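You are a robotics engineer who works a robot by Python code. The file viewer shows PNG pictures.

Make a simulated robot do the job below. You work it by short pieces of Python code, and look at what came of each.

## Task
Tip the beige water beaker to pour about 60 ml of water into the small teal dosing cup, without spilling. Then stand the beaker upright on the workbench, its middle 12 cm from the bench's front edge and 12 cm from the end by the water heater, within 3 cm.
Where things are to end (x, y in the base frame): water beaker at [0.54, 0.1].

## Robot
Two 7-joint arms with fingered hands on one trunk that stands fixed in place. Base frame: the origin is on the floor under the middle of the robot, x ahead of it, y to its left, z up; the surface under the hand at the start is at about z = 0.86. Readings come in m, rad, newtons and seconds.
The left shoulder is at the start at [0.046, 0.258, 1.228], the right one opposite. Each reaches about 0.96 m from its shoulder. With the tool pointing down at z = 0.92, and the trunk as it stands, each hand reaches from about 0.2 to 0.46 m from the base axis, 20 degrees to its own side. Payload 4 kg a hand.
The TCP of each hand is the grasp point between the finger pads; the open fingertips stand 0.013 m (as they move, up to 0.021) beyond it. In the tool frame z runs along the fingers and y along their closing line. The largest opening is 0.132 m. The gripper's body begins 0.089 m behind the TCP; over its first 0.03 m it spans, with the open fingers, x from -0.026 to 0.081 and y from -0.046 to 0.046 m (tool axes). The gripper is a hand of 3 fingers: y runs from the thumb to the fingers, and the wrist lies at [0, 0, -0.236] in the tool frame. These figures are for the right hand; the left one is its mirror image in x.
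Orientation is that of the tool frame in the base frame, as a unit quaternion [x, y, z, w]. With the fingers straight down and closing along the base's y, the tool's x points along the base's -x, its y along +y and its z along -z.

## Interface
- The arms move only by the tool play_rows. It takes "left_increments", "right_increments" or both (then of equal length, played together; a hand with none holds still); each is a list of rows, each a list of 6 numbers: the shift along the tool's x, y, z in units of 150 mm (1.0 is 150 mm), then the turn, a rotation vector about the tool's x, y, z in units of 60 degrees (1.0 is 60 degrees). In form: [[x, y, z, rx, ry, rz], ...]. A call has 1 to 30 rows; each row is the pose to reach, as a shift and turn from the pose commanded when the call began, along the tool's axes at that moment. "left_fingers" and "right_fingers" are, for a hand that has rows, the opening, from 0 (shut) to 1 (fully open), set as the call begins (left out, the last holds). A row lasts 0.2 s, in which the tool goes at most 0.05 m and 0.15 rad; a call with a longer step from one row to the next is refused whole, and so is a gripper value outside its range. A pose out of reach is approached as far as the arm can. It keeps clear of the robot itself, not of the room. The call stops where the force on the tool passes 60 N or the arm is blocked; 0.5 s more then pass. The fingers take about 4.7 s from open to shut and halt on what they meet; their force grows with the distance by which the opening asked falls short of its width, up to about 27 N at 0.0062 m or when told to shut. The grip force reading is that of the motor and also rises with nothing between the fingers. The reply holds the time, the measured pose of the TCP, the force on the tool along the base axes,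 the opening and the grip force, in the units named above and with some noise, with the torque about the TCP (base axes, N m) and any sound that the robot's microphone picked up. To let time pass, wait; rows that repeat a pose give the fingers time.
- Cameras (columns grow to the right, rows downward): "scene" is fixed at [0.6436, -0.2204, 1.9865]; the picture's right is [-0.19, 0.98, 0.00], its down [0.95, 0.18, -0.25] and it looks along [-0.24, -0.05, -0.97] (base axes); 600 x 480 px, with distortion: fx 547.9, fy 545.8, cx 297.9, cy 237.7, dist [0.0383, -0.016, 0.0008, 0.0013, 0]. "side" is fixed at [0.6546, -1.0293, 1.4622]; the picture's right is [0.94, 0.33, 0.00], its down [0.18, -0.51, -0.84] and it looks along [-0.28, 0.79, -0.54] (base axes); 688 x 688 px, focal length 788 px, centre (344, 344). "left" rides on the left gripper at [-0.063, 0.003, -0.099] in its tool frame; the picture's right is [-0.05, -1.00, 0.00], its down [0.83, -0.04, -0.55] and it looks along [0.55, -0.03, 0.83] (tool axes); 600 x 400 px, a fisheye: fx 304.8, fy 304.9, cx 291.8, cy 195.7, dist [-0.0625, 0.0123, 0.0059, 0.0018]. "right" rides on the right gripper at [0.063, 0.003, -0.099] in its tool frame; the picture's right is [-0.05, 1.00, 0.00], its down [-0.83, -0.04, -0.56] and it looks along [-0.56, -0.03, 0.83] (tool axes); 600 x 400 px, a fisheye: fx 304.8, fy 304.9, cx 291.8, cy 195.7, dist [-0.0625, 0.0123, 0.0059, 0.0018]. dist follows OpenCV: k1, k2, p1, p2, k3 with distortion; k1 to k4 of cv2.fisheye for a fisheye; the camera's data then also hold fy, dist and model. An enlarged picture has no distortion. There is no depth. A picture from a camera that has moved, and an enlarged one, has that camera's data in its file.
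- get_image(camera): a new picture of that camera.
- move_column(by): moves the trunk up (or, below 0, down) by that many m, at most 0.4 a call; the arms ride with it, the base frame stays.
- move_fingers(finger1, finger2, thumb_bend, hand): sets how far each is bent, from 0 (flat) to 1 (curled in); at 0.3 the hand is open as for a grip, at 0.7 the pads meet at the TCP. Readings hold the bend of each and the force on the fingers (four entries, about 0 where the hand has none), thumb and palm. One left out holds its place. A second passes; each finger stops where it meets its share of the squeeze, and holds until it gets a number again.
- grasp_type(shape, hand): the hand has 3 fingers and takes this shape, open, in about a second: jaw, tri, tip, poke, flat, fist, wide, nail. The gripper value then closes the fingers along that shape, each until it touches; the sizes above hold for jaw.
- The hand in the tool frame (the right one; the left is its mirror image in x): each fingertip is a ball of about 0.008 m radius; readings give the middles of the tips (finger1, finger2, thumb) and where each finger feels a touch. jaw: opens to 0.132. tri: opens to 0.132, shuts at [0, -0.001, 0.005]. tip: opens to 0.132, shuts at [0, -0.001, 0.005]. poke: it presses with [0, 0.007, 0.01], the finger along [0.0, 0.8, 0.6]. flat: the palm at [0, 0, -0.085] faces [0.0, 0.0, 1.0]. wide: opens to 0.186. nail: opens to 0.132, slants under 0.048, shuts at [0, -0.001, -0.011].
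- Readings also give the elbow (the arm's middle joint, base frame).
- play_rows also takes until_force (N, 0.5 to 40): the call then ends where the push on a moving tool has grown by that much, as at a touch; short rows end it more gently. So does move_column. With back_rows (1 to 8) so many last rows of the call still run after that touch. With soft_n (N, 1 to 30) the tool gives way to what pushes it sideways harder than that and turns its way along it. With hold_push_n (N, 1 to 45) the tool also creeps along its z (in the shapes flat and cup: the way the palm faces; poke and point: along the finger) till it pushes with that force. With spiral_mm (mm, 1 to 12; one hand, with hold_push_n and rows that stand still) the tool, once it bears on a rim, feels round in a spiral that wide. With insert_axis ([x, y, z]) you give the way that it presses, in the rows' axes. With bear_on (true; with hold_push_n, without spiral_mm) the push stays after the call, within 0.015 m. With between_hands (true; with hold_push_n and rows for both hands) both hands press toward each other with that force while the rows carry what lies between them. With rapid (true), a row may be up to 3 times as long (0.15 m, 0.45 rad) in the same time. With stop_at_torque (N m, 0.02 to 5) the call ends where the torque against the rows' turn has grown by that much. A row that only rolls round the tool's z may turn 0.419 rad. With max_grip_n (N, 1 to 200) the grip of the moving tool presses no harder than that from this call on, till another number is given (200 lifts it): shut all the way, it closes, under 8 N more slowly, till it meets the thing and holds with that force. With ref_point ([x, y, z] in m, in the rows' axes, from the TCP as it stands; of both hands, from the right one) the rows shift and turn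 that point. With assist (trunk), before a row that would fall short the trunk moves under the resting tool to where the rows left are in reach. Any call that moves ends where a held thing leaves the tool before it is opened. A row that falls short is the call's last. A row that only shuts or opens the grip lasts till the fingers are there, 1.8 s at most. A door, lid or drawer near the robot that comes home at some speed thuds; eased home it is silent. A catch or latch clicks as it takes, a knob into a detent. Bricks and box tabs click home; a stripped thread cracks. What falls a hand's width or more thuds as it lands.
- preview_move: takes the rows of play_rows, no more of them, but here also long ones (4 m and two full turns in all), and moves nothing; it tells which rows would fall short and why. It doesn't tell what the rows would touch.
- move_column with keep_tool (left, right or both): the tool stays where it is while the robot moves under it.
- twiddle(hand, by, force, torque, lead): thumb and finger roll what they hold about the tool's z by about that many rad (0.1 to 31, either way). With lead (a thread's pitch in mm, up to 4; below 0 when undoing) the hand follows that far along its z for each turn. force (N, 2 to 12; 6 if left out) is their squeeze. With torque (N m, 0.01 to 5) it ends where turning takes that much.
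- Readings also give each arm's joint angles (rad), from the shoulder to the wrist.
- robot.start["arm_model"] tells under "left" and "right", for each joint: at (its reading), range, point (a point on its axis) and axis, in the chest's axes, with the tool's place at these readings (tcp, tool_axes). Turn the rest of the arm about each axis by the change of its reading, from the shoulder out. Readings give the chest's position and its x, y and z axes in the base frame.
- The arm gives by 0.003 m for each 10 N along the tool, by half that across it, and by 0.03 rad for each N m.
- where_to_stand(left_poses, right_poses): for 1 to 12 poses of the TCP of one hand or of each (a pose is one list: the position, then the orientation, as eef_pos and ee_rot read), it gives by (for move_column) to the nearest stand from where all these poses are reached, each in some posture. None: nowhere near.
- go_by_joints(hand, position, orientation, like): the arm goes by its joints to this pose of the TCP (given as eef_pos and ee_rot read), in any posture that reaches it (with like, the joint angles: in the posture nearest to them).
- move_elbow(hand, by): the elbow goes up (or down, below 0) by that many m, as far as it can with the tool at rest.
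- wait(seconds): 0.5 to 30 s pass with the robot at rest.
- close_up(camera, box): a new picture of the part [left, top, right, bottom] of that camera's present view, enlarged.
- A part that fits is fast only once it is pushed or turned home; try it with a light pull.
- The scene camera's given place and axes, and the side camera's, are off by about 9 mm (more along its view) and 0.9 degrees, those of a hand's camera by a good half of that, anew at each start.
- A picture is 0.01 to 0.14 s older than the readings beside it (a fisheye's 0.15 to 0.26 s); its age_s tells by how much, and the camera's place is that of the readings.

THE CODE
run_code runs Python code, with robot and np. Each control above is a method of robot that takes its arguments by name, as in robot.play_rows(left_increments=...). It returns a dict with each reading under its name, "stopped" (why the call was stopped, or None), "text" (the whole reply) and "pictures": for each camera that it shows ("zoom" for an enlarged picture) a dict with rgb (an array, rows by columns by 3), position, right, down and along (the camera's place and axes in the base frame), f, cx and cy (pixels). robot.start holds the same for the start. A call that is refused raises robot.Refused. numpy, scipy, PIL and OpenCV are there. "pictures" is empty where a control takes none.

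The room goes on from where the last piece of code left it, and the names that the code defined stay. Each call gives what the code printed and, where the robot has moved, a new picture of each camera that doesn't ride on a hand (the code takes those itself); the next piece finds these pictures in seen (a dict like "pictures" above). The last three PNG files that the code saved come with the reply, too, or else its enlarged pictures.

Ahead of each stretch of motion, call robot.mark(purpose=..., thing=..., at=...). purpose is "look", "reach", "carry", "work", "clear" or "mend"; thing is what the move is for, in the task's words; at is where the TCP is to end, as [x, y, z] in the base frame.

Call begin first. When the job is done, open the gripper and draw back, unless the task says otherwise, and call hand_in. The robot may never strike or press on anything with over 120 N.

Request:
begin()

```text
The code runs in /workdir/runs/start0.
time_s: 0.0
left_eef_pos: [0.4824, -0.0842, 1.1819]
left_ee_rot: [0.0, 1.0, 0.002, -0.001]
left_contact_force: [0.2, 0.1, 0.4]
left_wrist_torque: [0.0, -0.04, 0.0]
left_gripper_width: 0.1315
left_grasp_force: 0.0
left_shape: jaw
left_bend: [0.3, 0.3, 0.3]
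left_finger forces: [0.0, 0.1, 0.0, 0.1, 0.0, 0.1]
left_fingertips: [[-0.0116, 0.0745, 0.0048], [0.0117, 0.0744, 0.0054], [0.0005, -0.0748, 0.004]]
left_joint angles: [1.759, 0.051, -1.15, 1.239, -1.635, 1.997, -0.38]
left_elbow: [0.3838, 0.2458, 1.2673]
right_eef_pos: [0.4048, -0.5581, 1.2378]
right_ee_rot: [0.0, 1.0, 0.001, -0.001]
right_contact_force: [0.3, -0.4, 0.7]
right_wrist_torque: [-0.03, 0.01, 0.01]
right_gripper_width: 0.1319
right_grasp_force: 0.0
right_shape: jaw
right_bend: [0.3, 0.3, 0.3]
right_finger forces: [0.0, 0.0, 0.1, 0.0, 0.0, 0.1]
right_fingertips: [[0.0116, 0.0739, 0.0053], [-0.0118, 0.0745, 0.0046], [-0.0007, -0.0745, 0.004]]
right_joint angles: [0.361, 2.077, -0.103, 1.518, -1.084, 1.758, 1.475]
right_elbow: [0.0349, -0.5575, 1.393]
trunk travel left (down, up): [-0.259, 0.203]
chest position: [0.0103, -0.0028, 1.2312]
chest axes: [[0.9939, 0.0001, -0.11], [0.0002, 1.0, 0.0024], [0.11, -0.0024, 0.9939]]
at 0 s; pictures: scene, side
```

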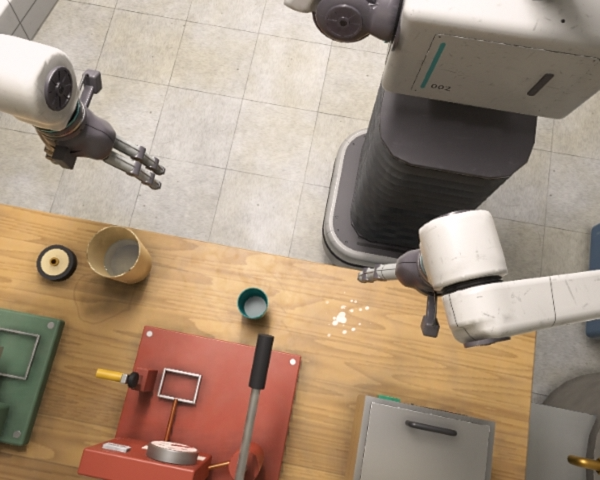

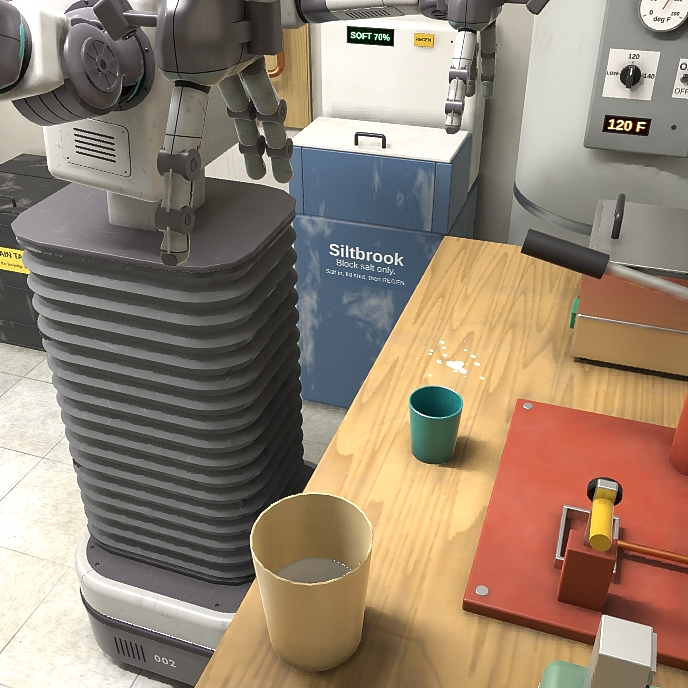

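```python
import json
from PIL import Image
print(robot.start.keys())
print(robot.start["arm_model"])
for k,v in robot.start["pictures"].items():
    print(k,{a:(b if a!='rgb' else b.shape) for a,b in v.items()})
def save(p,name):
    Image.fromarray(np.asarray(p['rgb']).astype(np.uint8)).save(name)
z1=robot.close_up(camera="side",box=[220,470,410,688]); print(z1['text'])
z2=robot.close_up(camera="side",box=[380,370,495,485])
z3=robot.close_up(camera="scene",box=[65,205,175,305])
Z={}
for n,z in zip(['sb','sc','tb'],[z1,z2,z3]):
    Z[n]=z['pictures']['zoom']; save(Z[n],n+'.png')
    print(n,{a:(b if a!='rgb' else b.shape) for a,b in Z[n].items()})
```

```text
dict_keys(['stopped', 'text', 'time_s', 'left_eef_pos', 'left_ee_rot', 'left_contact_force', 'left_wrist_torque', 'left_gripper_width', 'left_grasp_force', 'left_shape', 'left_bend', 'left_finger forces', 'left_fingertips', 'left_joint angles', 'left_elbow', 'right_eef_pos', 'right_ee_rot', 'right_contact_force', 'right_wrist_torque', 'right_gripper_width', 'right_grasp_force', 'right_shape', 'right_bend', 'right_finger forces', 'right_fingertips', 'right_joint angles', 'right_elbow', 'trunk travel left (down, up)', 'chest position', 'chest axes', 'pictures', 'arm_model'])
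{'left': {'at': [1.75877, 0.05044, -1.14982, 1.23849, -1.63555, 1.99701, -0.37978], 'range': [[-1.15192, 2.96706], [-0.40143, 2.56563], [-2.56563, 2.56563], [0.03491, 2.51327], [-2.86234, 2.86234], [-2.00713, 2.00713], [-3.00197, 3.00197]], 'point': [[0.036, 0.1876, 0.0001], [0.036, 0.2611, 0.0], [0.1359, 0.2663, 0.0193], [0.368, 0.2496, 0.0774], [0.432, 0.1599, 0.1326], [0.445, -0.078, 0.2402], [0.4511, -0.0782, 0.1856]], 'axis': [[-0.0003, -1.0, 0.0024], [-0.1901, 0.0024, 0.9818], [-0.9805, -0.0507, -0.1898], [0.1937, -0.4102, -0.8912], [-0.2889, 0.8442, -0.4514], [0.923, 0.3708, 0.1026], [-0.1118, 0.0035, 0.9937]], 'slides': [False, False, False, False, False, False, False], 'tcp': [0.4714, -0.0789, 0.0054], 'tool_axes': [[-0.9937, 0.0, -0.1118], [0.0004, 1.0, -0.0034], [0.1118, -0.0035, -0.9937]]}, 'right': {'at': [0.36198, 2.07764, -0.10245, 1.51844, -1.08367, 1.75824, 1.47445], 'range': [[-1.15192, 2.96706], [-0.40143, 2.56563], [-2.56563, 2.56563], [0.03491, 2.51327], [-2.86234, 2.86234], [-2.00713, 2.00713], [-3.00197, 3.00197]], 'point': [[0.0359, -0.1817, 0.001], [0.0359, -0.2552, 0.0012], [0.0182, -0.3442, 0.0476], [0.0072, -0.5533, 0.1645], [0.1134, -0.592, 0.2136], [0.3605, -0.5512, 0.2888], [0.3666, -0.5514, 0.2342]], 'axis': [[-0.0003, -1.0, 0.0024], [-0.934, -0.0006, -0.3571], [-0.1736, -0.8731, 0.4555], [-0.215, 0.485, 0.8477], [0.9507, -0.0948, 0.2954], [0.097, 0.9953, 0.0073], [0.1124, -0.0037, -0.9937]], 'slides': [False, False, False, False, False, False, False], 'tcp': [0.387, -0.5521, 0.054], 'tool_axes': [[-0.9937, 0.0009, -0.1124], [0.0014, 1.0, -0.0035], [0.1124, -0.0037, -0.9937]]}}
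scene {'position': array([ 0.6436, -0.2204,  1.9865]), 'right': array([-0.1882,  0.9821,  0.    ]), 'down': array([ 0.952 ,  0.1824, -0.2458]), 'along': array([-0.2414, -0.0463, -0.9693]), 'f': 547.9, 'cx': 297.9, 'cy': 237.7, 'fy': 545.8, 'dist': array([ 0.0383, -0.016 ,  0.0008,  0.0013,  0.    ]), 'model': 'radial', 'age_s': 0.043, 'rgb': (480, 600, 3)}
right {'position': array([ 0.3414, -0.5551,  1.3354]), 'right': array([0.0528, 0.9986, 0.0017]), 'down': array([ 0.831 , -0.0449,  0.5545]), 'along': array([ 0.5538, -0.0278, -0.8322]), 'f': 304.8, 'cx': 291.8, 'cy': 195.7, 'fy': 304.9, 'dist': array([-0.0625,  0.0123,  0.0059,  0.0018]), 'model': 'fisheye', 'age_s': 0.166, 'rgb': (400, 600, 3)}
left {'position': array([ 0.546 , -0.0817,  1.2807]), 'right': array([ 0.0528, -0.9986, -0.0029]), 'down': array([-0.8291, -0.0454,  0.5572]), 'along': array([-0.5567, -0.0271, -0.8304]), 'f': 304.8, 'cx': 291.8, 'cy': 195.7, 'fy': 304.9, 'dist': array([-0.0625,  0.0123,  0.0059,  0.0018]), 'model': 'fisheye', 'age_s': 0.21, 'rgb': (400, 600, 3)}
side {'position': array([ 0.6546, -1.0293,  1.4622]), 'right': array([0.9449, 0.3272, 0.    ]), 'down': array([ 0.1773, -0.5119, -0.8405]), 'along': array([-0.275 ,  0.7943, -0.5417]), 'f': 787.8, 'cx': 344.0, 'cy': 344.0, 'age_s': 0.045, 'rgb': (688, 688, 3)}
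3.16 times; it has an f, cx and cy of its own
sb {'position': array([ 0.6546, -1.0293,  1.4622]), 'right': array([0.9449, 0.3272, 0.    ]), 'down': array([ 0.1773, -0.5119, -0.8405]), 'along': array([-0.275 ,  0.7943, -0.5417]), 'f': 2486.2, 'cx': 435.5, 'cy': -397.7, 'age_s': 0.045, 'rgb': (688, 688, 3)}
sc {'position': array([ 0.6546, -1.0293,  1.4622]), 'right': array([0.9449, 0.3272, 0.    ]), 'down': array([ 0.1773, -0.5119, -0.8405]), 'along': array([-0.275 ,  0.7943, -0.5417]), 'f': 4712.9, 'cx': -215.4, 'cy': -155.5, 'age_s': 0.045, 'rgb': (688, 688, 3)}
tb {'position': array([ 0.6436, -0.2204,  1.9865]), 'right': array([-0.1882,  0.9821,  0.    ]), 'down': array([ 0.952 ,  0.1824, -0.2458]), 'along': array([-0.2414, -0.0463, -0.9693]), 'f': 2618.4, 'cx': 1147.0, 'cy': 156.5, 'age_s': 0.043, 'rgb': (479, 600, 3)}
at 0 s; pictures: sb.png, sc.png, tb.png
```

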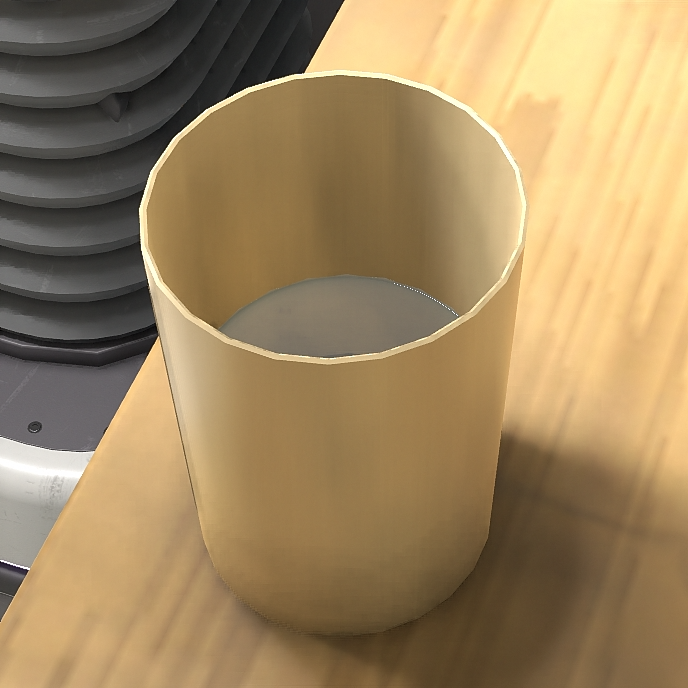

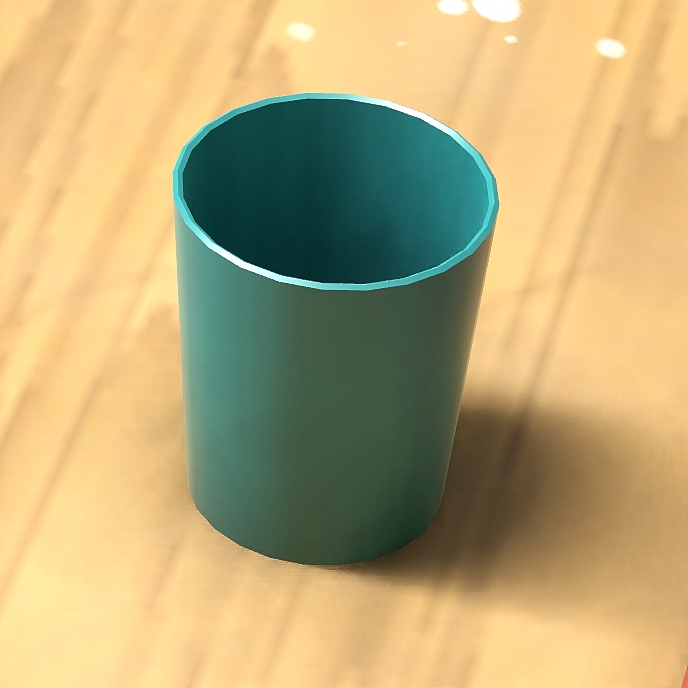

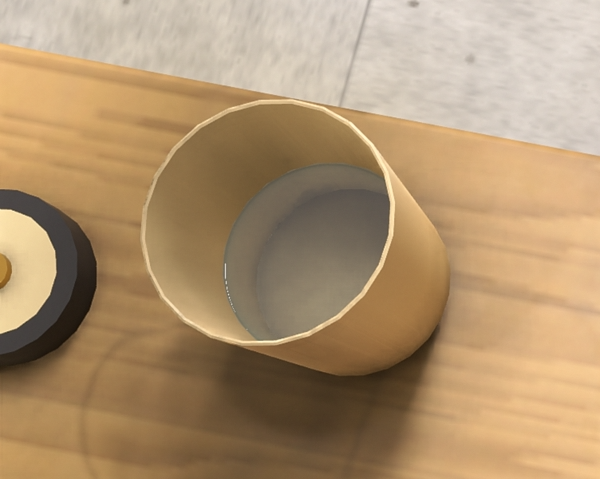

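```python
z=robot.close_up(camera="scene",box=[203,265,303,345]); Z['tc']=z['pictures']['zoom']; save(Z['tc'],'tc.png')
print({a:(b if a!='rgb' else b.shape) for a,b in Z['tc'].items()})
for c in ['left','right']:
    r=robot.get_image(camera=c); Z[c+'0']=r['pictures'][c]; 
    Image.fromarray(Z[c+'0']['rgb']).resize((1200,800),Image.LANCZOS).save(c+'0.png')
```

```text
{'position': array([ 0.6436, -0.2204,  1.9865]), 'right': array([-0.1882,  0.9821,  0.    ]), 'down': array([ 0.952 ,  0.1824, -0.2458]), 'along': array([-0.2414, -0.0463, -0.9693]), 'f': 3272.3, 'cx': 568.0, 'cy': -163.5, 'age_s': 0.043, 'rgb': (479, 600, 3)}
at 0 s; pictures: tc.png, left0.png, right0.png
```

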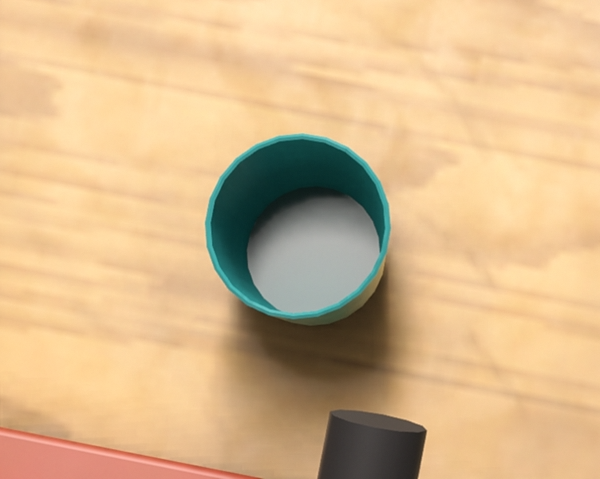

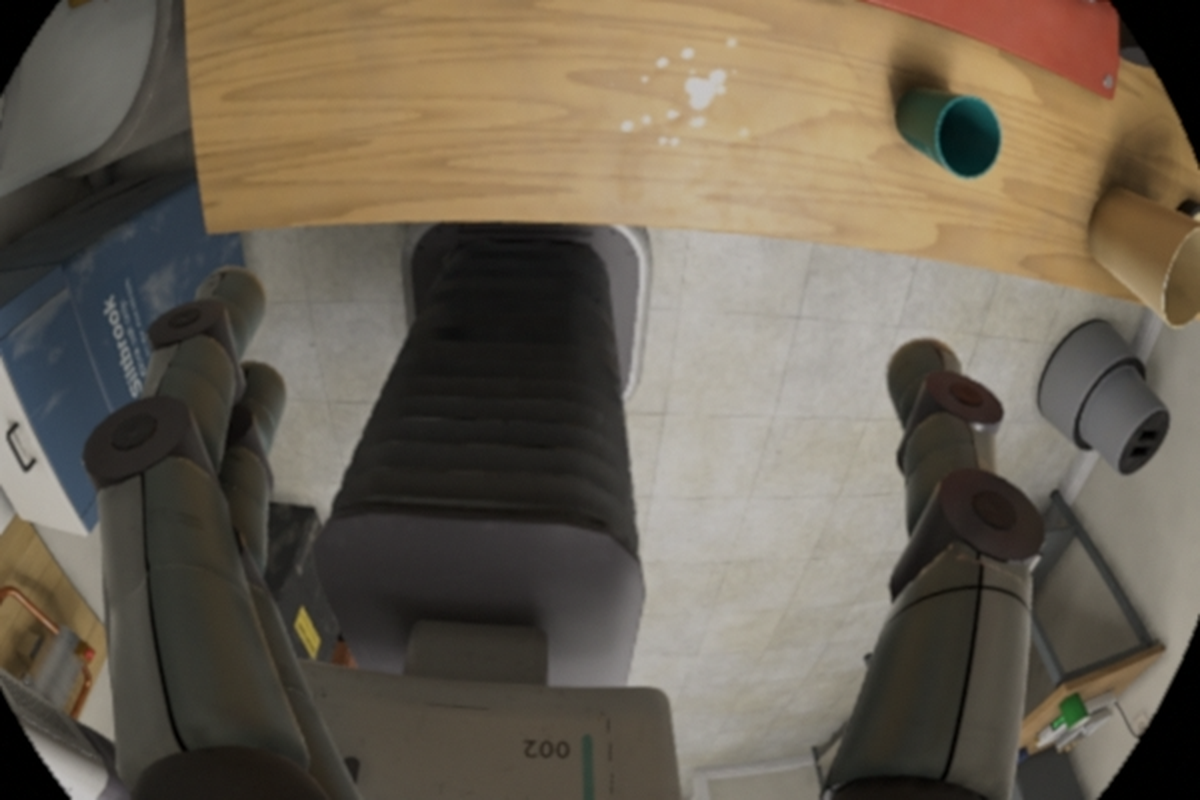

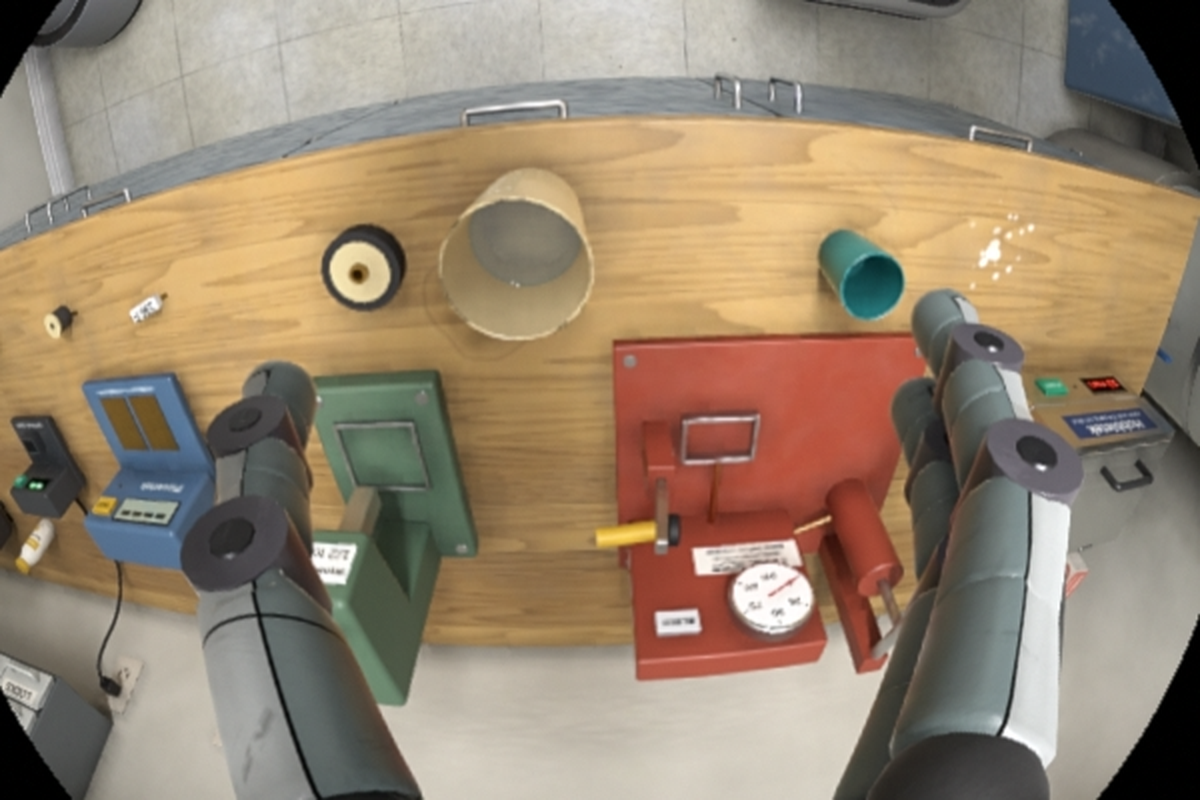

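```python
for n,c,b in [('rb','right',[190,77,340,177]),('rc','right',[385,105,475,165]),('lc','left',[430,35,520,95])]:
    z=robot.close_up(camera=c,box=b); Z[n]=z['pictures']['zoom']
    Image.fromarray(Z[n]['rgb']).resize((1200,800),Image.BICUBIC).save(n+'.png')
    print(n,z['text'],{a:(b if a!='rgb' else b.shape) for a,b in Z[n].items()})
```

```text
rb 3.62 times; it has an f, cx and cy of its own {'position': array([ 0.3414, -0.5551,  1.3354]), 'right': array([0.0528, 0.9986, 0.0017]), 'down': array([ 0.831 , -0.0449,  0.5545]), 'along': array([ 0.5538, -0.0278, -0.8322]), 'f': 1102.6, 'cx': 412.1, 'cy': 573.9, 'age_s': 0.166, 'rgb': (600, 600, 3)}
rc 4.70 times; it has an f, cx and cy of its own {'position': array([ 0.3414, -0.5551,  1.3354]), 'right': array([0.0528, 0.9986, 0.0017]), 'down': array([ 0.831 , -0.0449,  0.5545]), 'along': array([ 0.5538, -0.0278, -0.8322]), 'f': 1433.2, 'cx': -457.4, 'cy': 636.6, 'age_s': 0.166, 'rgb': (600, 600, 3)}
lc 3.10 times; it has an f, cx and cy of its own {'position': array([ 0.546 , -0.0817,  1.2807]), 'right': array([ 0.0528, -0.9986, -0.0029]), 'down': array([-0.8291, -0.0454,  0.5572]), 'along': array([-0.5567, -0.0271, -0.8304]), 'f': 945.1, 'cx': -491.7, 'cy': 863.1, 'age_s': 0.21, 'rgb': (600, 600, 3)}
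at 0 s; pictures: rb.png, rc.png, lc.png
```

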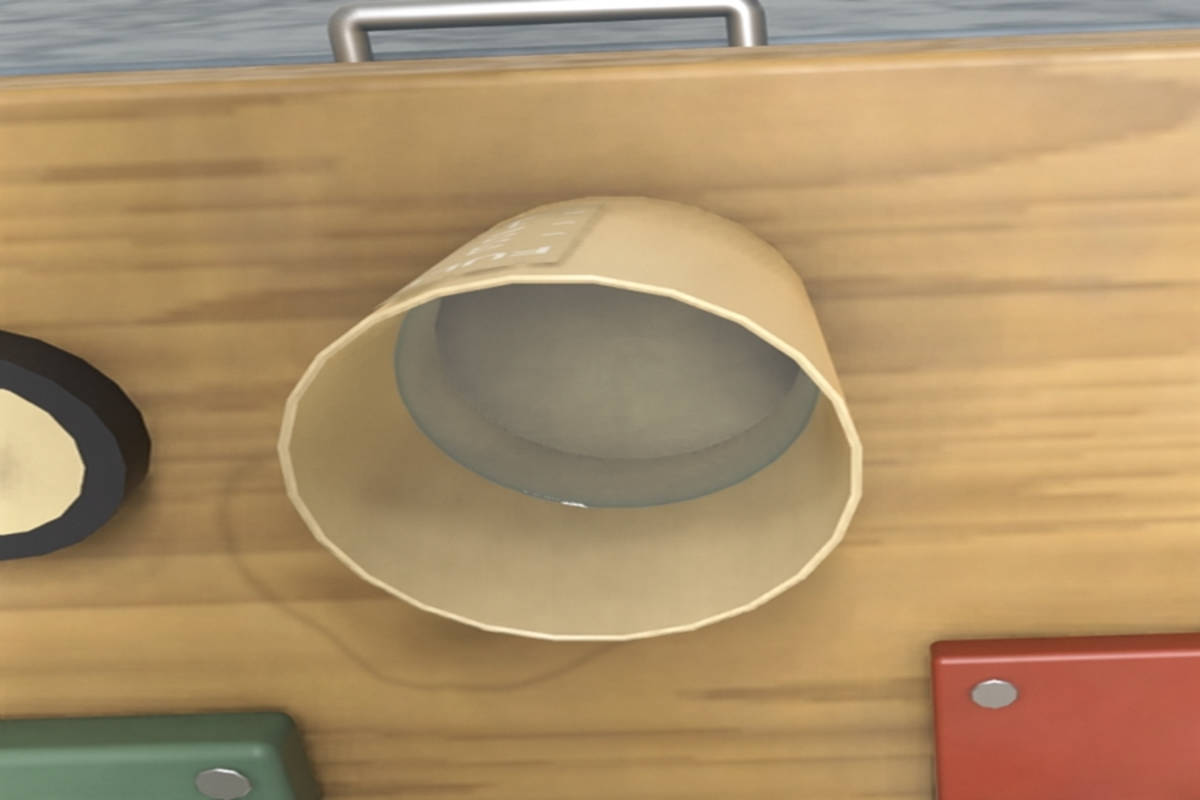

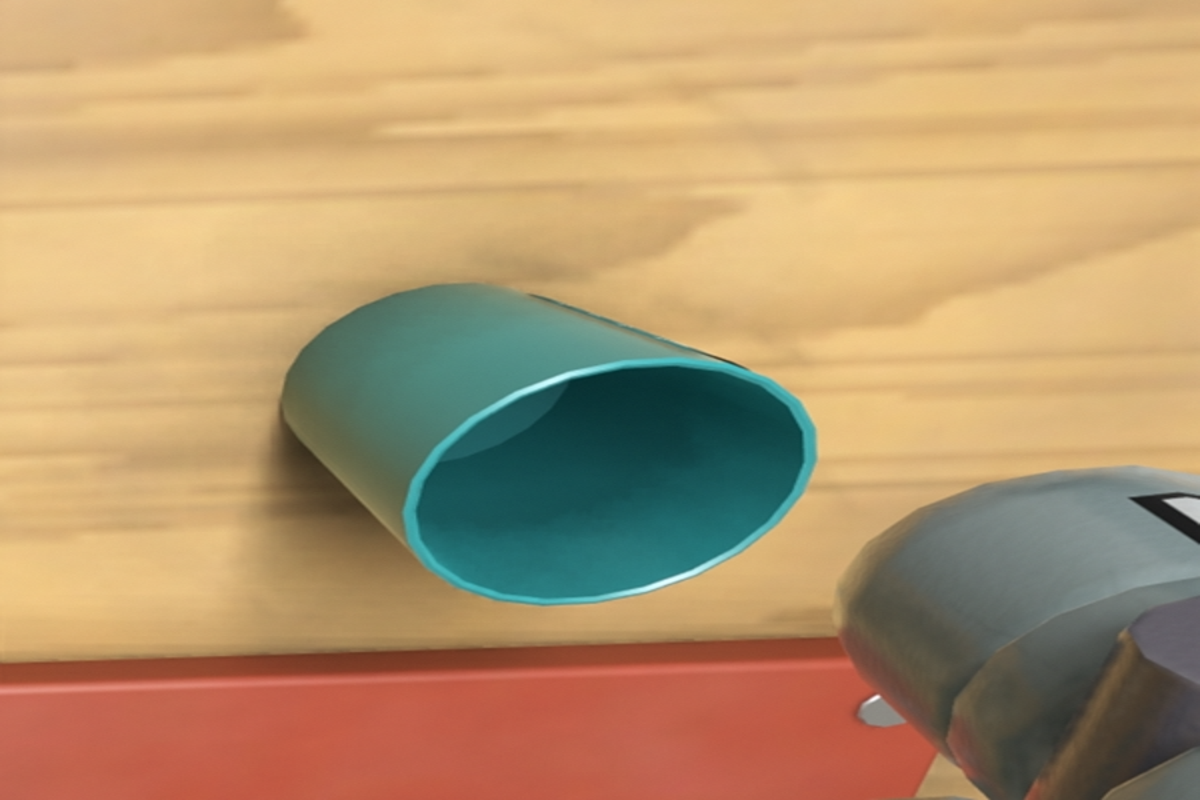

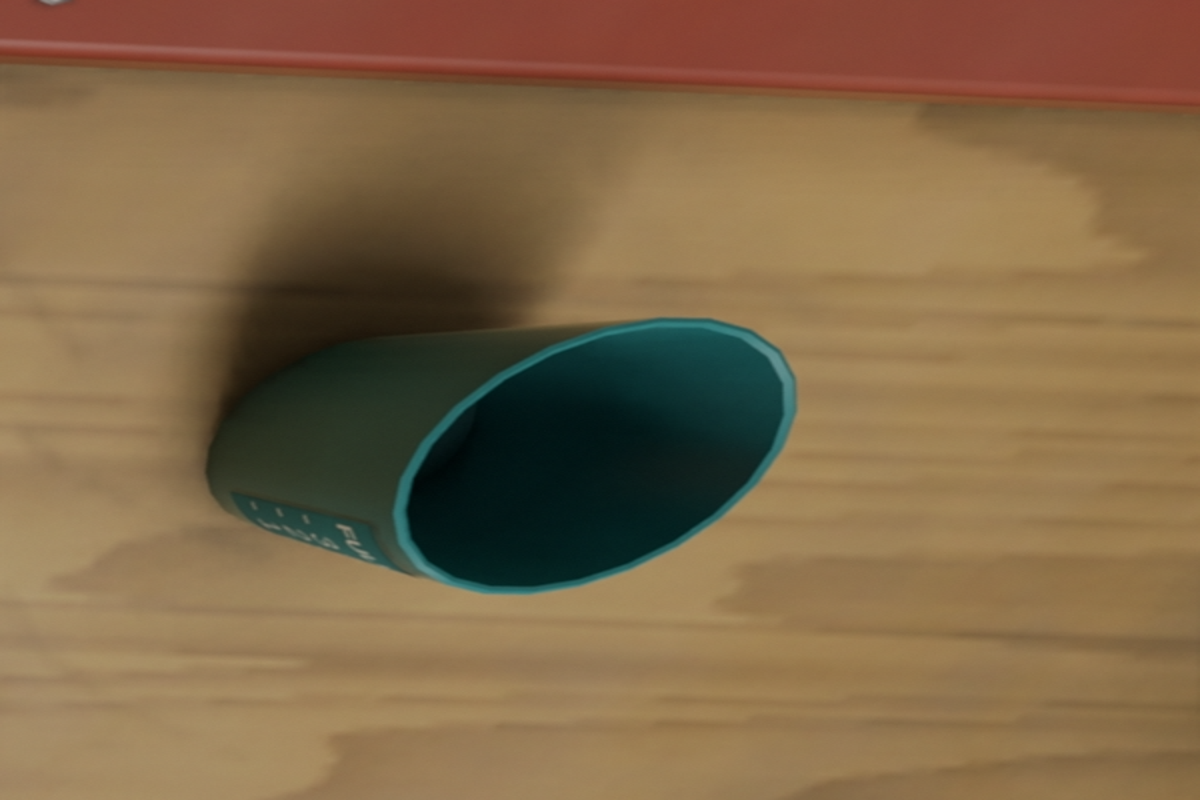

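```python
def zoom(n,c,b):
    z=robot.close_up(camera=c,box=b); Z[n]=z['pictures']['zoom']; Z[n]['cam']=c; return Z[n]
for n,c in dict(sb='side',sc='side',tb='scene',tc='scene',rb='right',rc='right',lc='left',left0='left',right0='right').items(): Z[n]['cam']=c
def mont(names,fn,cols=2,size=700):
    rows=(len(names)+cols-1)//cols
    im=Image.new('RGB',(cols*size,rows*size))
    for i,n in enumerate(names):
        a=Z[n]['rgb'] if isinstance(n,str) else n
        im.paste(Image.fromarray(a),((i%cols)*size,(i//cols)*size))
    im.save(fn)
zoom('ss','side',[415,305,545,435]); zoom('ts','scene',[275,285,385,375]); zoom('rs','right',[470,95,530,155]); zoom('ls','left',[303,3,385,85])
mont(['ss','ts','rs','ls'],'m.png')
zoom('s2','side',[450,470,650,670]); zoom('t2','scene',[30,305,180,425]); zoom('r2','right',[200,160,340,290]); zoom('l2','left',[520,20,598,170])
mont(['s2','t2','r2','l2'],'m2.png')
```

```text
at 0 s; pictures: m.png, m2.png
```

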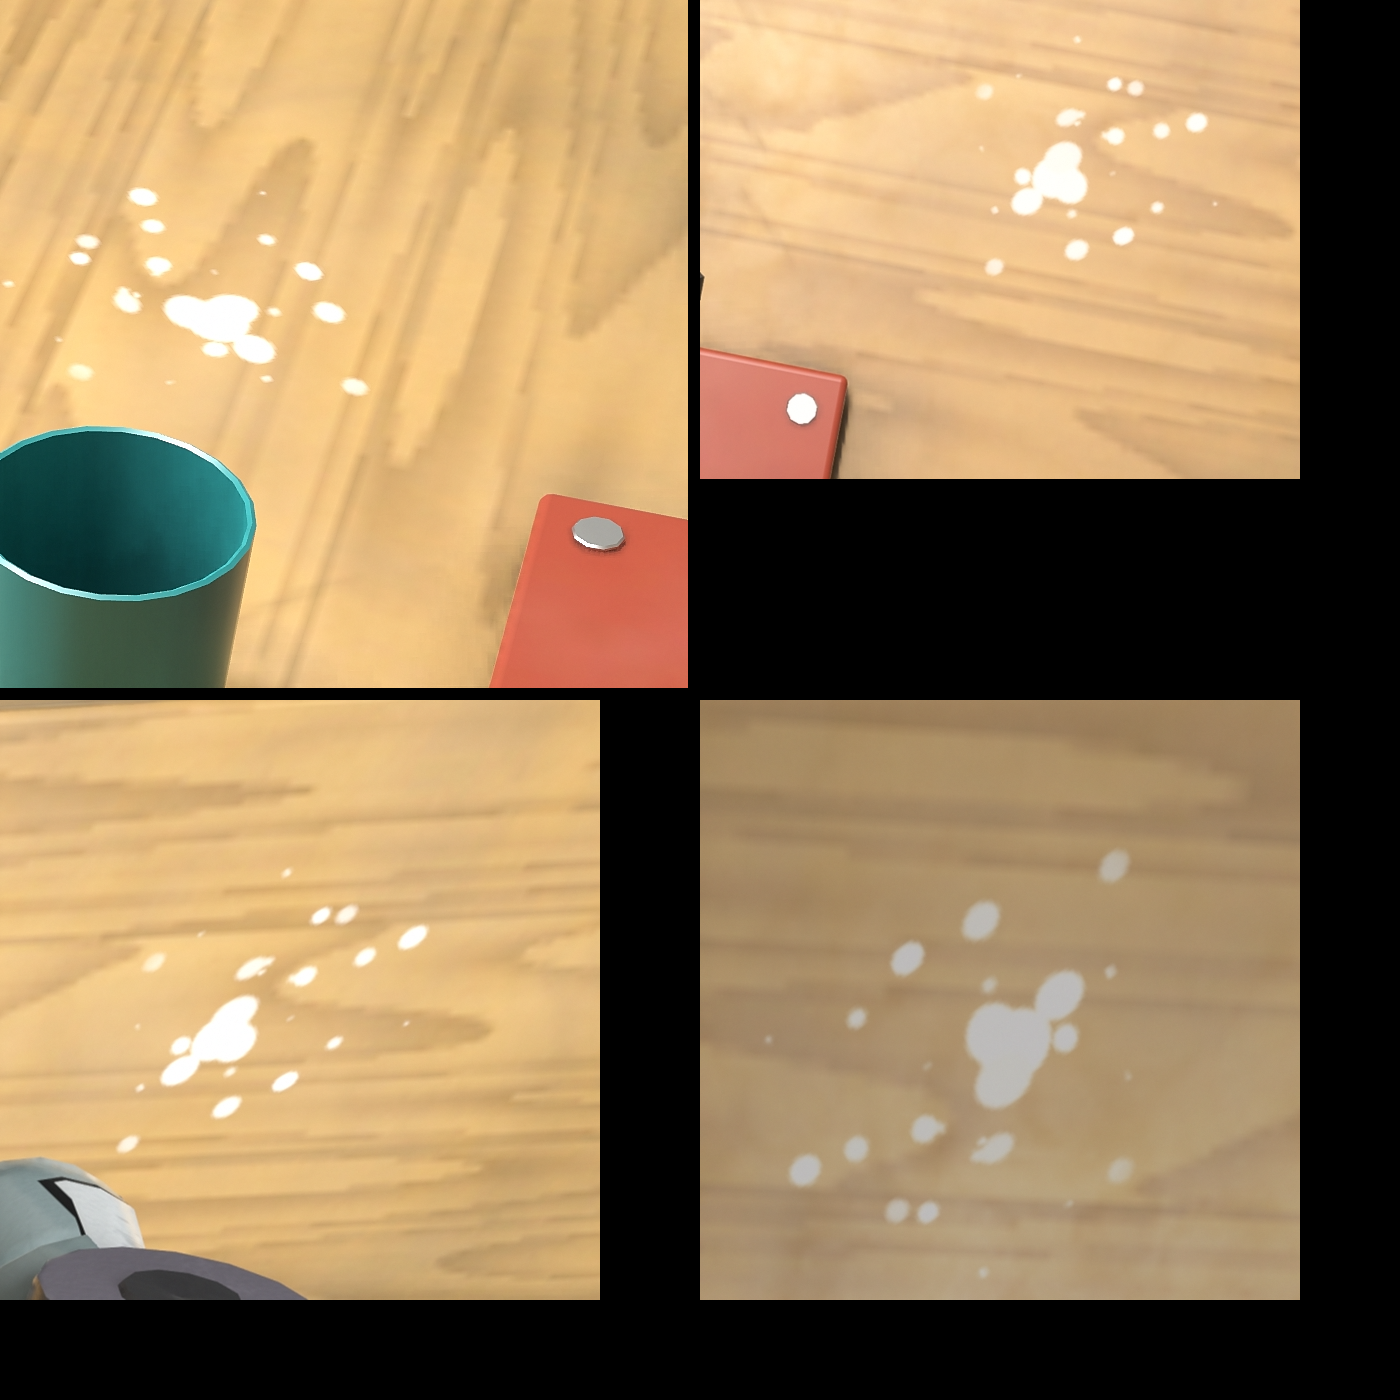

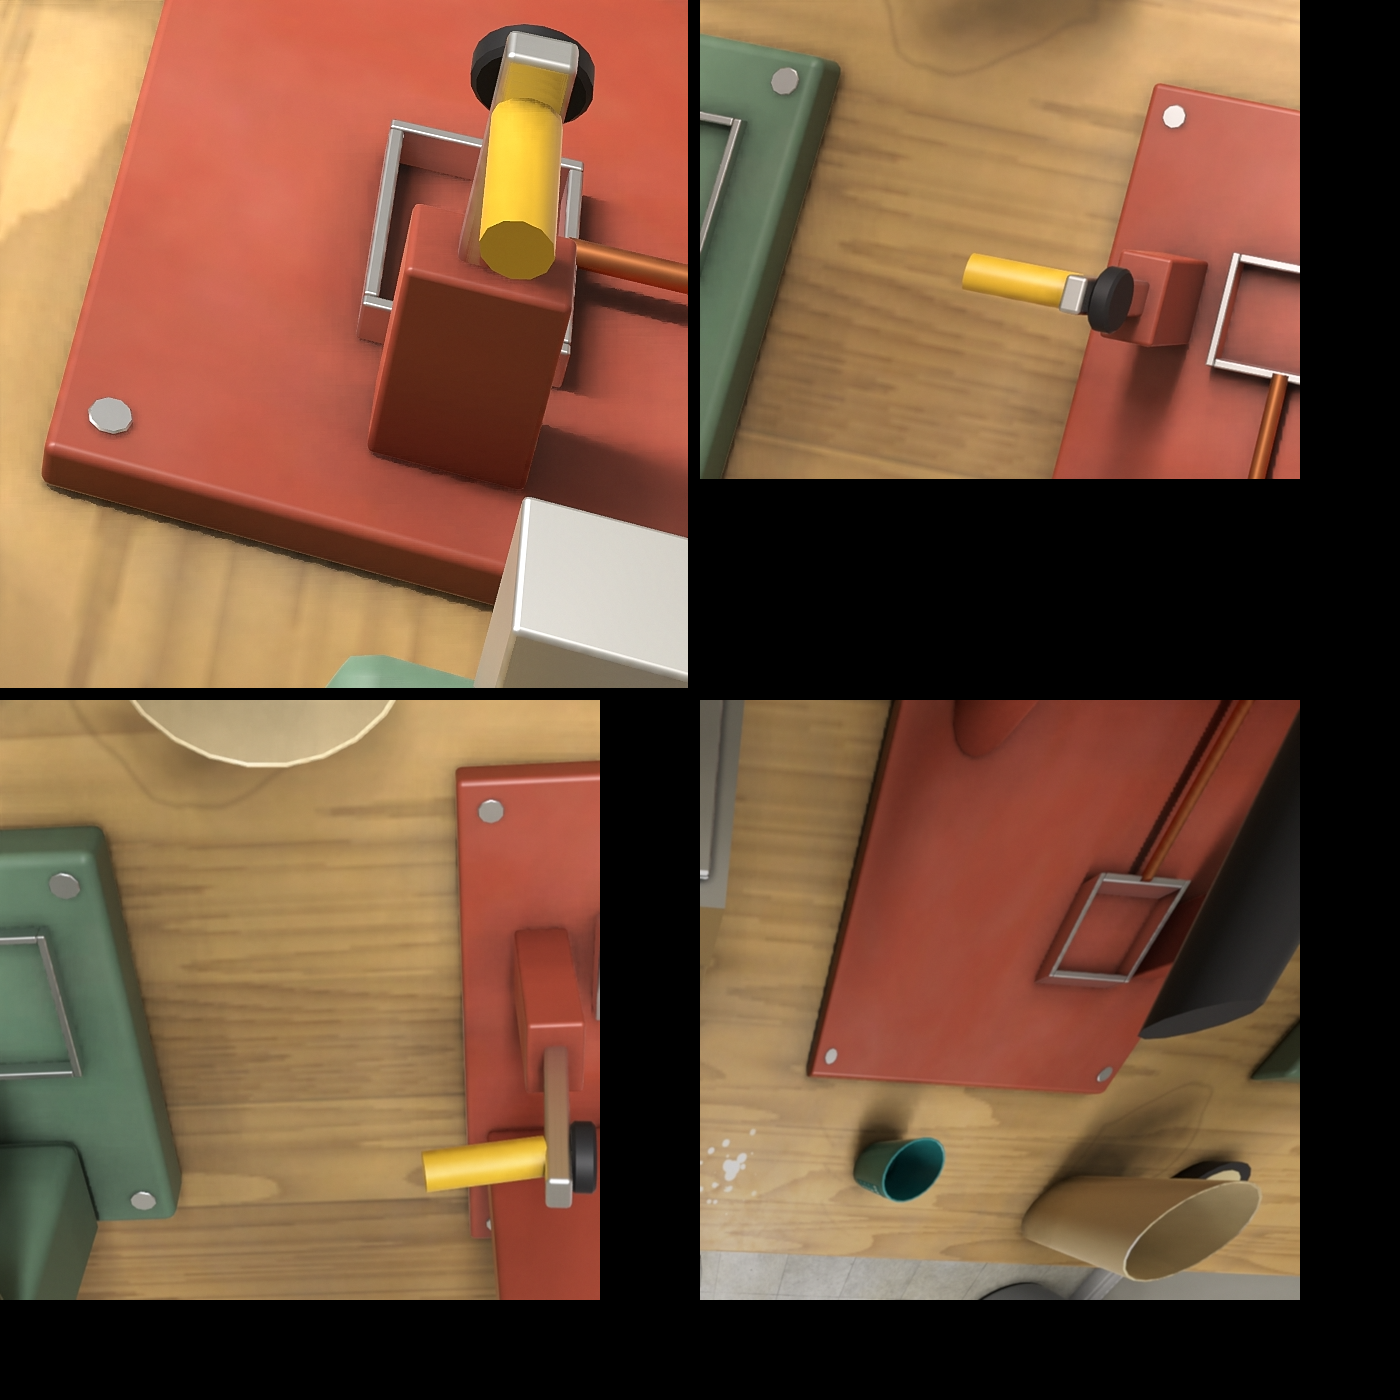

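```python
import cv2
from scipy.optimize import least_squares
from scipy.spatial.transform import Rotation as Rot
from scipy.ndimage import map_coordinates, gaussian_filter
Z['side0']=dict(robot.start['pictures']['side'],cam='side'); Z['scene0']=dict(robot.start['pictures']['scene'],cam='scene')
CAMS=['scene','side','left','right']
corr={c:np.zeros(6) for c in CAMS}
def pose(p,co=None):
    co=(co or corr)[p['cam']]
    R=np.array([p['right'],p['down'],p['along']]).T
    u,s,vt=np.linalg.svd(R); R=u@vt
    return np.array(p['position'])+R@co[:3], R@Rot.from_rotvec(co[3:]).as_matrix()
def proj(p,X,co=None):
    t,R=pose(p,co); Y=(np.atleast_2d(X)-t)@R
    x=Y[:,0]/Y[:,2]; y=Y[:,1]/Y[:,2]
    m=p.get('model')
    if m=='fisheye':
        rr=np.hypot(Y[:,0],Y[:,1])+1e-12; th=np.arctan2(rr,Y[:,2]); k=p['dist']
        td=th*(1+k[0]*th**2+k[1]*th**4+k[2]*th**6+k[3]*th**8); x=Y[:,0]/rr*td; y=Y[:,1]/rr*td
    elif m=='radial':
        k1,k2,p1,p2,k3=p['dist']; r2=x*x+y*y; s=1+k1*r2+k2*r2**2+k3*r2**3
        x,y=x*s+2*p1*x*y+p2*(r2+2*x*x), y*s+p1*(r2+2*y*y)+2*p2*x*y
    return np.c_[p['f']*x+p['cx'],p.get('fy',p['f'])*y+p['cy']]
def ray(p,uv,co=None):
    t,R=pose(p,co); uv=np.atleast_2d(np.array(uv,float))
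    K=np.array([[p['f'],0,p['cx']],[0,p.get('fy',p['f']),p['cy']],[0,0,1]])
    m=p.get('model')
    if m=='fisheye': n=cv2.fisheye.undistortPoints(uv[:,None],K,np.array(p['dist']))[:,0]
    elif m=='radial': n=cv2.undistortPoints(uv[:,None],K,np.array(p['dist']))[:,0]
    else: n=(uv-K[:2,2])/[K[0,0],K[1,1]]
    d=np.c_[n,np.ones(len(n))]@R.T
    return t,d/np.linalg.norm(d,axis=1)[:,None]
def onz(p,uv,z,co=None):
    t,d=ray(p,uv,co); return t+d*((z-t[2])/d[:,2])[:,None]
def tri(obs):
    A=np.zeros((3,3));b=np.zeros(3)
    for n,uv in obs:
        t,d=ray(Z[n],uv); M=np.eye(3)-np.outer(d[0],d[0]); A+=M; b+=M@t
    X=np.linalg.solve(A,b); return X,[np.round(proj(Z[n],X)[0]-uv,1) for n,uv in obs]
LM={'a':[('ss',(142.5,196.5)),('ts',(497,122.5)),('rs',(412.5,237)),('ls',(105,470))],
'b':[('ss',(355,386.5)),('ts',(294.5,267)),('rs',(128,444)),('ls',(414,166))],
'c':[('ss',(80,372)),('ts',(284.5,92)),('rs',(154,262.5)),('ls',(419.5,470))],
'd':[('ss',(308.5,271)),('ts',(423.5,236)),('rs',(285,381.5)),('ls',(207.5,258.5))],
's2':[('ss',(598,532)),('ts',(102,408.5)),('l2',(131.5,356))],
's1':[('s2',(110,414)),('t2',(474,116.5)),('r2',(491,111.5)),('l2',(405,374)),('rb',(497,521))],
'g1':[('t2',(84.5,80.5)),('r2',(64,186))],
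'yel':[('s2',(517,250)),('t2',(268,271)),('r2',(425,472))],
'fr':[('s2',(393,122)),('t2',(0,0))][:1]+[('l2',(349,276))],
'corner':[('left0',(103.5,116.5)),('side0',(445,237))]}
for k,o in LM.items(): print(k,*tri(o))
def circ(c,r,z,n=180):
    a=np.linspace(0,2*np.pi,n,endpoint=False); return np.c_[c[0]+r*np.cos(a),c[1]+r*np.sin(a),np.full(n,z)]
def cdist(P,pts):
    # signed distance of pts to closed polyline P
    pts=np.asarray(pts,float); i=np.argmin(((pts[:,None]-P[None])**2).sum(2),1)
    T=P[(i+1)%len(P)]-P[i-1]; T/=np.linalg.norm(T,axis=1)[:,None]
    D=pts-P[i]; return D[:,0]*T[:,1]-D[:,1]*T[:,0]
s=lambda L:[(x/2,y*.75) for x,y in L]
E={'brim':{'sb':[(140,215),(150,172),(178,133),(247,88),(300,73),(350,70),(400,77),(447,95),(490,124),(515,160),(527,205),(522,250),(503,288),(468,320),(383,357),(330,363),(275,359),(222,343),(180,315),(153,275)],
 'tb':[(141,235),(147,198),(176,143),(228,109),(260,100),(293,99),(325,107),(375,146),(394,200),(392,237),(380,270),(340,316),(280,343),(245,346),(212,338),(183,322),(148,270)],
 'rb':s([(278,447),(287,398),(317,355),(372,315),(438,288),(515,276),(595,276),(672,289),(743,315),(803,355),(843,400),(862,450),(861,497),(843,540),(807,578),(755,608),(695,629),(625,640),(555,640),(485,630),(420,609),(362,578),(317,540),(288,496)])},
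'bbot':{'sb':[(215,568),(240,600),(280,623),(330,634),(380,631),(425,614),(465,580),(487,540)],'tb':[(450,285),(443,315),(420,348),(385,369),(345,376)],'rb':s([(560,202),(620,196),(690,206),(750,232),(795,272)])},
'crim':{'sc':[(173,178),(182,150),(202,126),(232,107),(270,96),(312,93),(356,95),(400,106),(440,124),(472,149),(492,176),(499,205),(491,234),(472,258),(441,277),(403,287),(362,291),(317,290),(274,281),(233,262),(200,238),(180,209)],
 'tc':[(206,225),(211,197),(224,171),(246,150),(274,137),(302,133),(330,139),(356,153),(376,175),(388,202),(391,232),(386,260),(371,286),(349,306),(322,318),(293,320),(265,314),(239,299),(219,277),(208,251)],
 'rc':s([(403,515),(412,480),(440,443),(488,408),(560,375),(625,360),(690,359),(765,375),(800,399),(817,432),(816,466),(795,506),(750,547),(685,581),(610,600),(545,605),(490,598),(445,580),(413,550)]),
 'lc':s([(393,515),(400,480),(420,443),(455,405),(500,372),(552,345),(605,326),(660,318),(710,319),(752,330),(781,350),(796,380),(797,412),(783,450),(752,490),(708,528),(655,558),(595,581),(535,593),(485,594),(440,582),(410,560),(396,538)])},
'cbot':{'sc':[(193,505),(215,532),(250,552),(290,562),(335,564),(378,558),(415,540),(438,514)],'rc':s([(282,408),(287,375),(305,346),(338,318),(385,296),(435,285),(480,283)]),'lc':s([(207,470),(213,437),(235,405),(280,370),(330,348),(215,497)])},
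'wat':{'sb':[(222,327),(250,302),(285,285),(320,277),(350,275),(395,283),(430,296),(458,315)],'tb':[(380,175),(355,166),(325,164),(295,170),(265,188),(240,216),(227,248),(225,275),(230,303),(245,330)],
 'rb':s([(405,318),(395,358),(402,398),(430,440),(475,473),(525,494),(580,506),(640,507),(700,497),(760,471),(800,436),(818,398)])},
'bin':{'rb':s([(436,320),(445,365),(480,408),(540,442),(620,458),(690,453),(750,430),(790,392)]),'tb':[(385,193),(350,189),(310,199),(278,222),(259,258),(256,290),(266,325)]},
'cin':{'tc':[(247,250),(252,225),(268,203),(290,190),(315,187),(345,194),(368,213),(379,240),(252,278),(265,298)],'rc':s([(445,460),(480,452),(520,432),(550,408),(567,385)])}}
lmn=list(LM); 
def unpack(x):
    co={c:x[6*i:6*i+6] for i,c in enumerate(CAMS)}
    g=dict(zip(['zt','bx','by','bR','bz','br','cx','cy','cR','cz','cr','wz','wr','biz','bir','ciz','cir'],x[24:41]))
    L=x[41:].reshape(-1,3); return co,g,L
def circles(g):
    b=(g['bx'],g['by']);c=(g['cx'],g['cy'])
    return dict(brim=(b,g['bR'],g['bz']),bbot=(b,g['br'],g['zt']),crim=(c,g['cR'],g['cz']),cbot=(c,g['cr'],g['zt']),wat=(b,g['wr'],g['wz']),bin=(b,g['bir'],g['biz']),cin=(c,g['cir'],g['ciz']))
def res(x,verbose=False):
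    co,g,L=unpack(x); r=[]
    for c in CAMS:
        k=1 if c in('scene','side') else .55
        r+=list(co[c][:3]/(np.array([.005,.005,.008])*k))+list(co[c][3:]/(.009*k))
    for k,X in zip(lmn,L):
        for n,uv in LM[k]:
            e=proj(Z[n],X,co)[0]-uv; r+=list(e/(3 if k in('yel','fr') else 1))
            if verbose: print(k,n,e.round(1))
        if k in 'abcd' or k=='corner': r.append((X[2]-g['zt'])/.0005)
    C=circles(g)
    for k in E:
        for n,pts in E[k].items():
            e=cdist(proj(Z[n],circ(*C[k]),co),pts); r+=list(e/1.5)
            if verbose: print(k,n,e.mean().round(1),e.std().round(1))
    r.append((g['zt']-.86)/.005)
    return np.array(r)
x0=np.r_[np.zeros(24),[.86,.48,-.58,.05,.99,.04,.51,-.31,.03,.93,.023,.9,.043,.865,.04,.865,.022],np.array([tri(LM[k])[0] for k in lmn]).ravel()]
sol=least_squares(res,x0,x_scale=.01,loss='soft_l1'); res(sol.x,True)
corr,G,L=unpack(sol.x); print({k:round(v,4) for k,v in G.items()}); print({k:v.round(4) for k,v in corr.items()}); print(dict(zip(lmn,L.round(4))))
print(np.sqrt(np.diag(np.linalg.inv(sol.jac.T@sol.jac)))[24:41].round(4))
```

```text
a [ 0.48286935 -0.1107563   0.86698707] [array([6.1, 8.6]), array([-8.2, -4.4]), array([7.4, 5.4]), array([-10.7,   8.7])]
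b [ 0.55154901 -0.17705584  0.86660308] [array([5.2, 6.9]), array([-6.9, -4. ]), array([5.8, 5.8]), array([-11.3,  10.2])]
c [ 0.48670163 -0.19258442  0.86629958] [array([8.5, 7. ]), array([-7.2, -3.9]), array([5.7, 4.7]), array([-10.1,  10.4])]
d [ 0.53080885 -0.13112374  0.8669762 ] [array([5. , 7.8]), array([-7.5, -4.3]), array([6.8, 5.7]), array([-10.9,   9. ])]
s2 [ 0.6177082  -0.23792866  0.8848726 ] [array([ 8., -3.]), array([-5.6, -2.3]), array([-2.3,  1.7])]
s1 [ 0.61779664 -0.527531    0.87838851] [array([9.1, 2.4]), array([-1.7, -0.5]), array([0.8, 1.7]), array([-4.2,  4.6]), array([0.7, 1.2])]
g1 [ 0.63741447 -0.7173397   0.8912028 ] [array([0.5, 0. ]), array([-0.5,  0.2])]
yel [ 0.70165812 -0.56258533  1.00621901] [array([1.9, 0.8]), array([ 0.2, -1.1]), array([0.4, 0.2])]
fr [ 0.67640205 -0.40667583  0.89340323] [array([ 5.4, -0.1]), array([-1.4,  2.7])]
corner [0.40985298 0.22109158 0.87172549] [array([0. , 0.6]), array([0.5, 0.2])]
a ss [-0.2  0.1]
a ts [-0.1  0.1]
a rs [ 0.2 -0. ]
a ls [ 0.  -0.2]
b ss [-0.3  0.4]
b ts [0.1 0.1]
b rs [0.  0.4]
b ls [-0.1  0.1]
c ss [0.3 0.2]
c ts [ 0.5 -0.1]
c rs [ 0.1 -0.2]
c ls [0.3 0.2]
d ss [-0.2  0.3]
d ts [0.1 0.1]
d rs [ 0.2 -0. ]
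d ls [ 0.  -0.1]
s2 ss [ 0.1 -0.1]
s2 ts [-0.2  0. ]
s2 l2 [-0.5  0.3]
s1 s2 [-0.4  0.7]
s1 t2 [ 0.4 -0.2]
s1 r2 [0.6 0.6]
s1 l2 [1.1 0.7]
s1 rb [0.5 0.2]
g1 t2 [0.4 0.1]
g1 r2 [-0.4  0.1]
yel s2 [-0.6  0.3]
yel t2 [1.  0.4]
yel r2 [-0.4  1.3]
fr s2 [-0.1  0. ]
fr l2 [-0.  -0.1]
corner left0 [ 0.6 -0.1]
corner side0 [ 0.1 -2.3]
brim sb -0.0 1.1
brim tb 0.1 0.8
brim rb -0.1 0.4
bbot sb -0.1 0.8
bbot tb -0.4 0.4
bbot rb 0.6 0.1
crim sc 0.1 1.6
crim tc -0.5 0.8
crim rc 0.1 0.5
crim lc 0.1 0.3
cbot sc -0.5 0.9
cbot rc 0.3 0.4
cbot lc 0.5 0.6
wat sb -0.0 0.8
wat tb 0.4 0.9
wat rb -0.2 0.2
bin rb 0.5 0.8
bin tb -0.5 0.7
cin tc -0.2 0.9
cin rc 0.2 0.4
{'zt': np.float64(0.8613), 'bx': np.float64(0.484), 'by': np.float64(-0.6089), 'bR': np.float64(0.0498), 'bz': np.float64(0.9813), 'br': np.float64(0.0409), 'cx': np.float64(0.5241), 'cy': np.float64(-0.338), 'cR': np.float64(0.03), 'cz': np.float64(0.9309), 'cr': np.float64(0.0249), 'wz': np.float64(0.9085), 'wr': np.float64(0.0421), 'biz': np.float64(0.8757), 'bir': np.float64(0.0392), 'ciz': np.float64(0.8635), 'cir': np.float64(0.0228)}
{'scene': array([-0.0072,  0.0037,  0.0016,  0.0048,  0.001 , -0.0009]), 'side': array([ 0.0053, -0.0012,  0.0063, -0.0082, -0.004 ,  0.0032]), 'left': array([-0.0026,  0.0007,  0.0019, -0.0009,  0.0019,  0.0077]), 'right': array([-0.0025, -0.0005, -0.0015, -0.001 , -0.0036, -0.0006])}
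{'a': array([ 0.4822, -0.1133,  0.8614]), 'b': array([ 0.5512, -0.1803,  0.8616]), 'c': array([ 0.486 , -0.1956,  0.8614]), 'd': array([ 0.5303, -0.1339,  0.8615]), 's2': array([ 0.617 , -0.2421,  0.8785]), 's1': array([ 0.6169, -0.5319,  0.8785]), 'g1': array([ 0.6368, -0.722 ,  0.892 ]), 'yel': array([ 0.7018, -0.567 ,  1.0069]), 'fr': array([ 0.6757, -0.4104,  0.8901]), 'corner': array([0.408 , 0.226 , 0.8612])}
[0.0033 0.0024 0.0032 0.0003 0.0027 0.0004 0.0023 0.0029 0.0002 0.0029
 0.0003 0.0031 0.0004 0.0038 0.0006 0.0033 0.0003]
at 0 s; pictures: none, as the robot has not moved
```

```python
zoom('sh','side',[90,0,370,280]); zoom('th','scene',[20,55,200,205]); zoom('sl','side',[490,170,688,370]); zoom('tl','scene',[190,320,340,440])
mont(['sh','th','sl','tl'],'m.png')
```

```text
at 0 s; pictures: m.png
```

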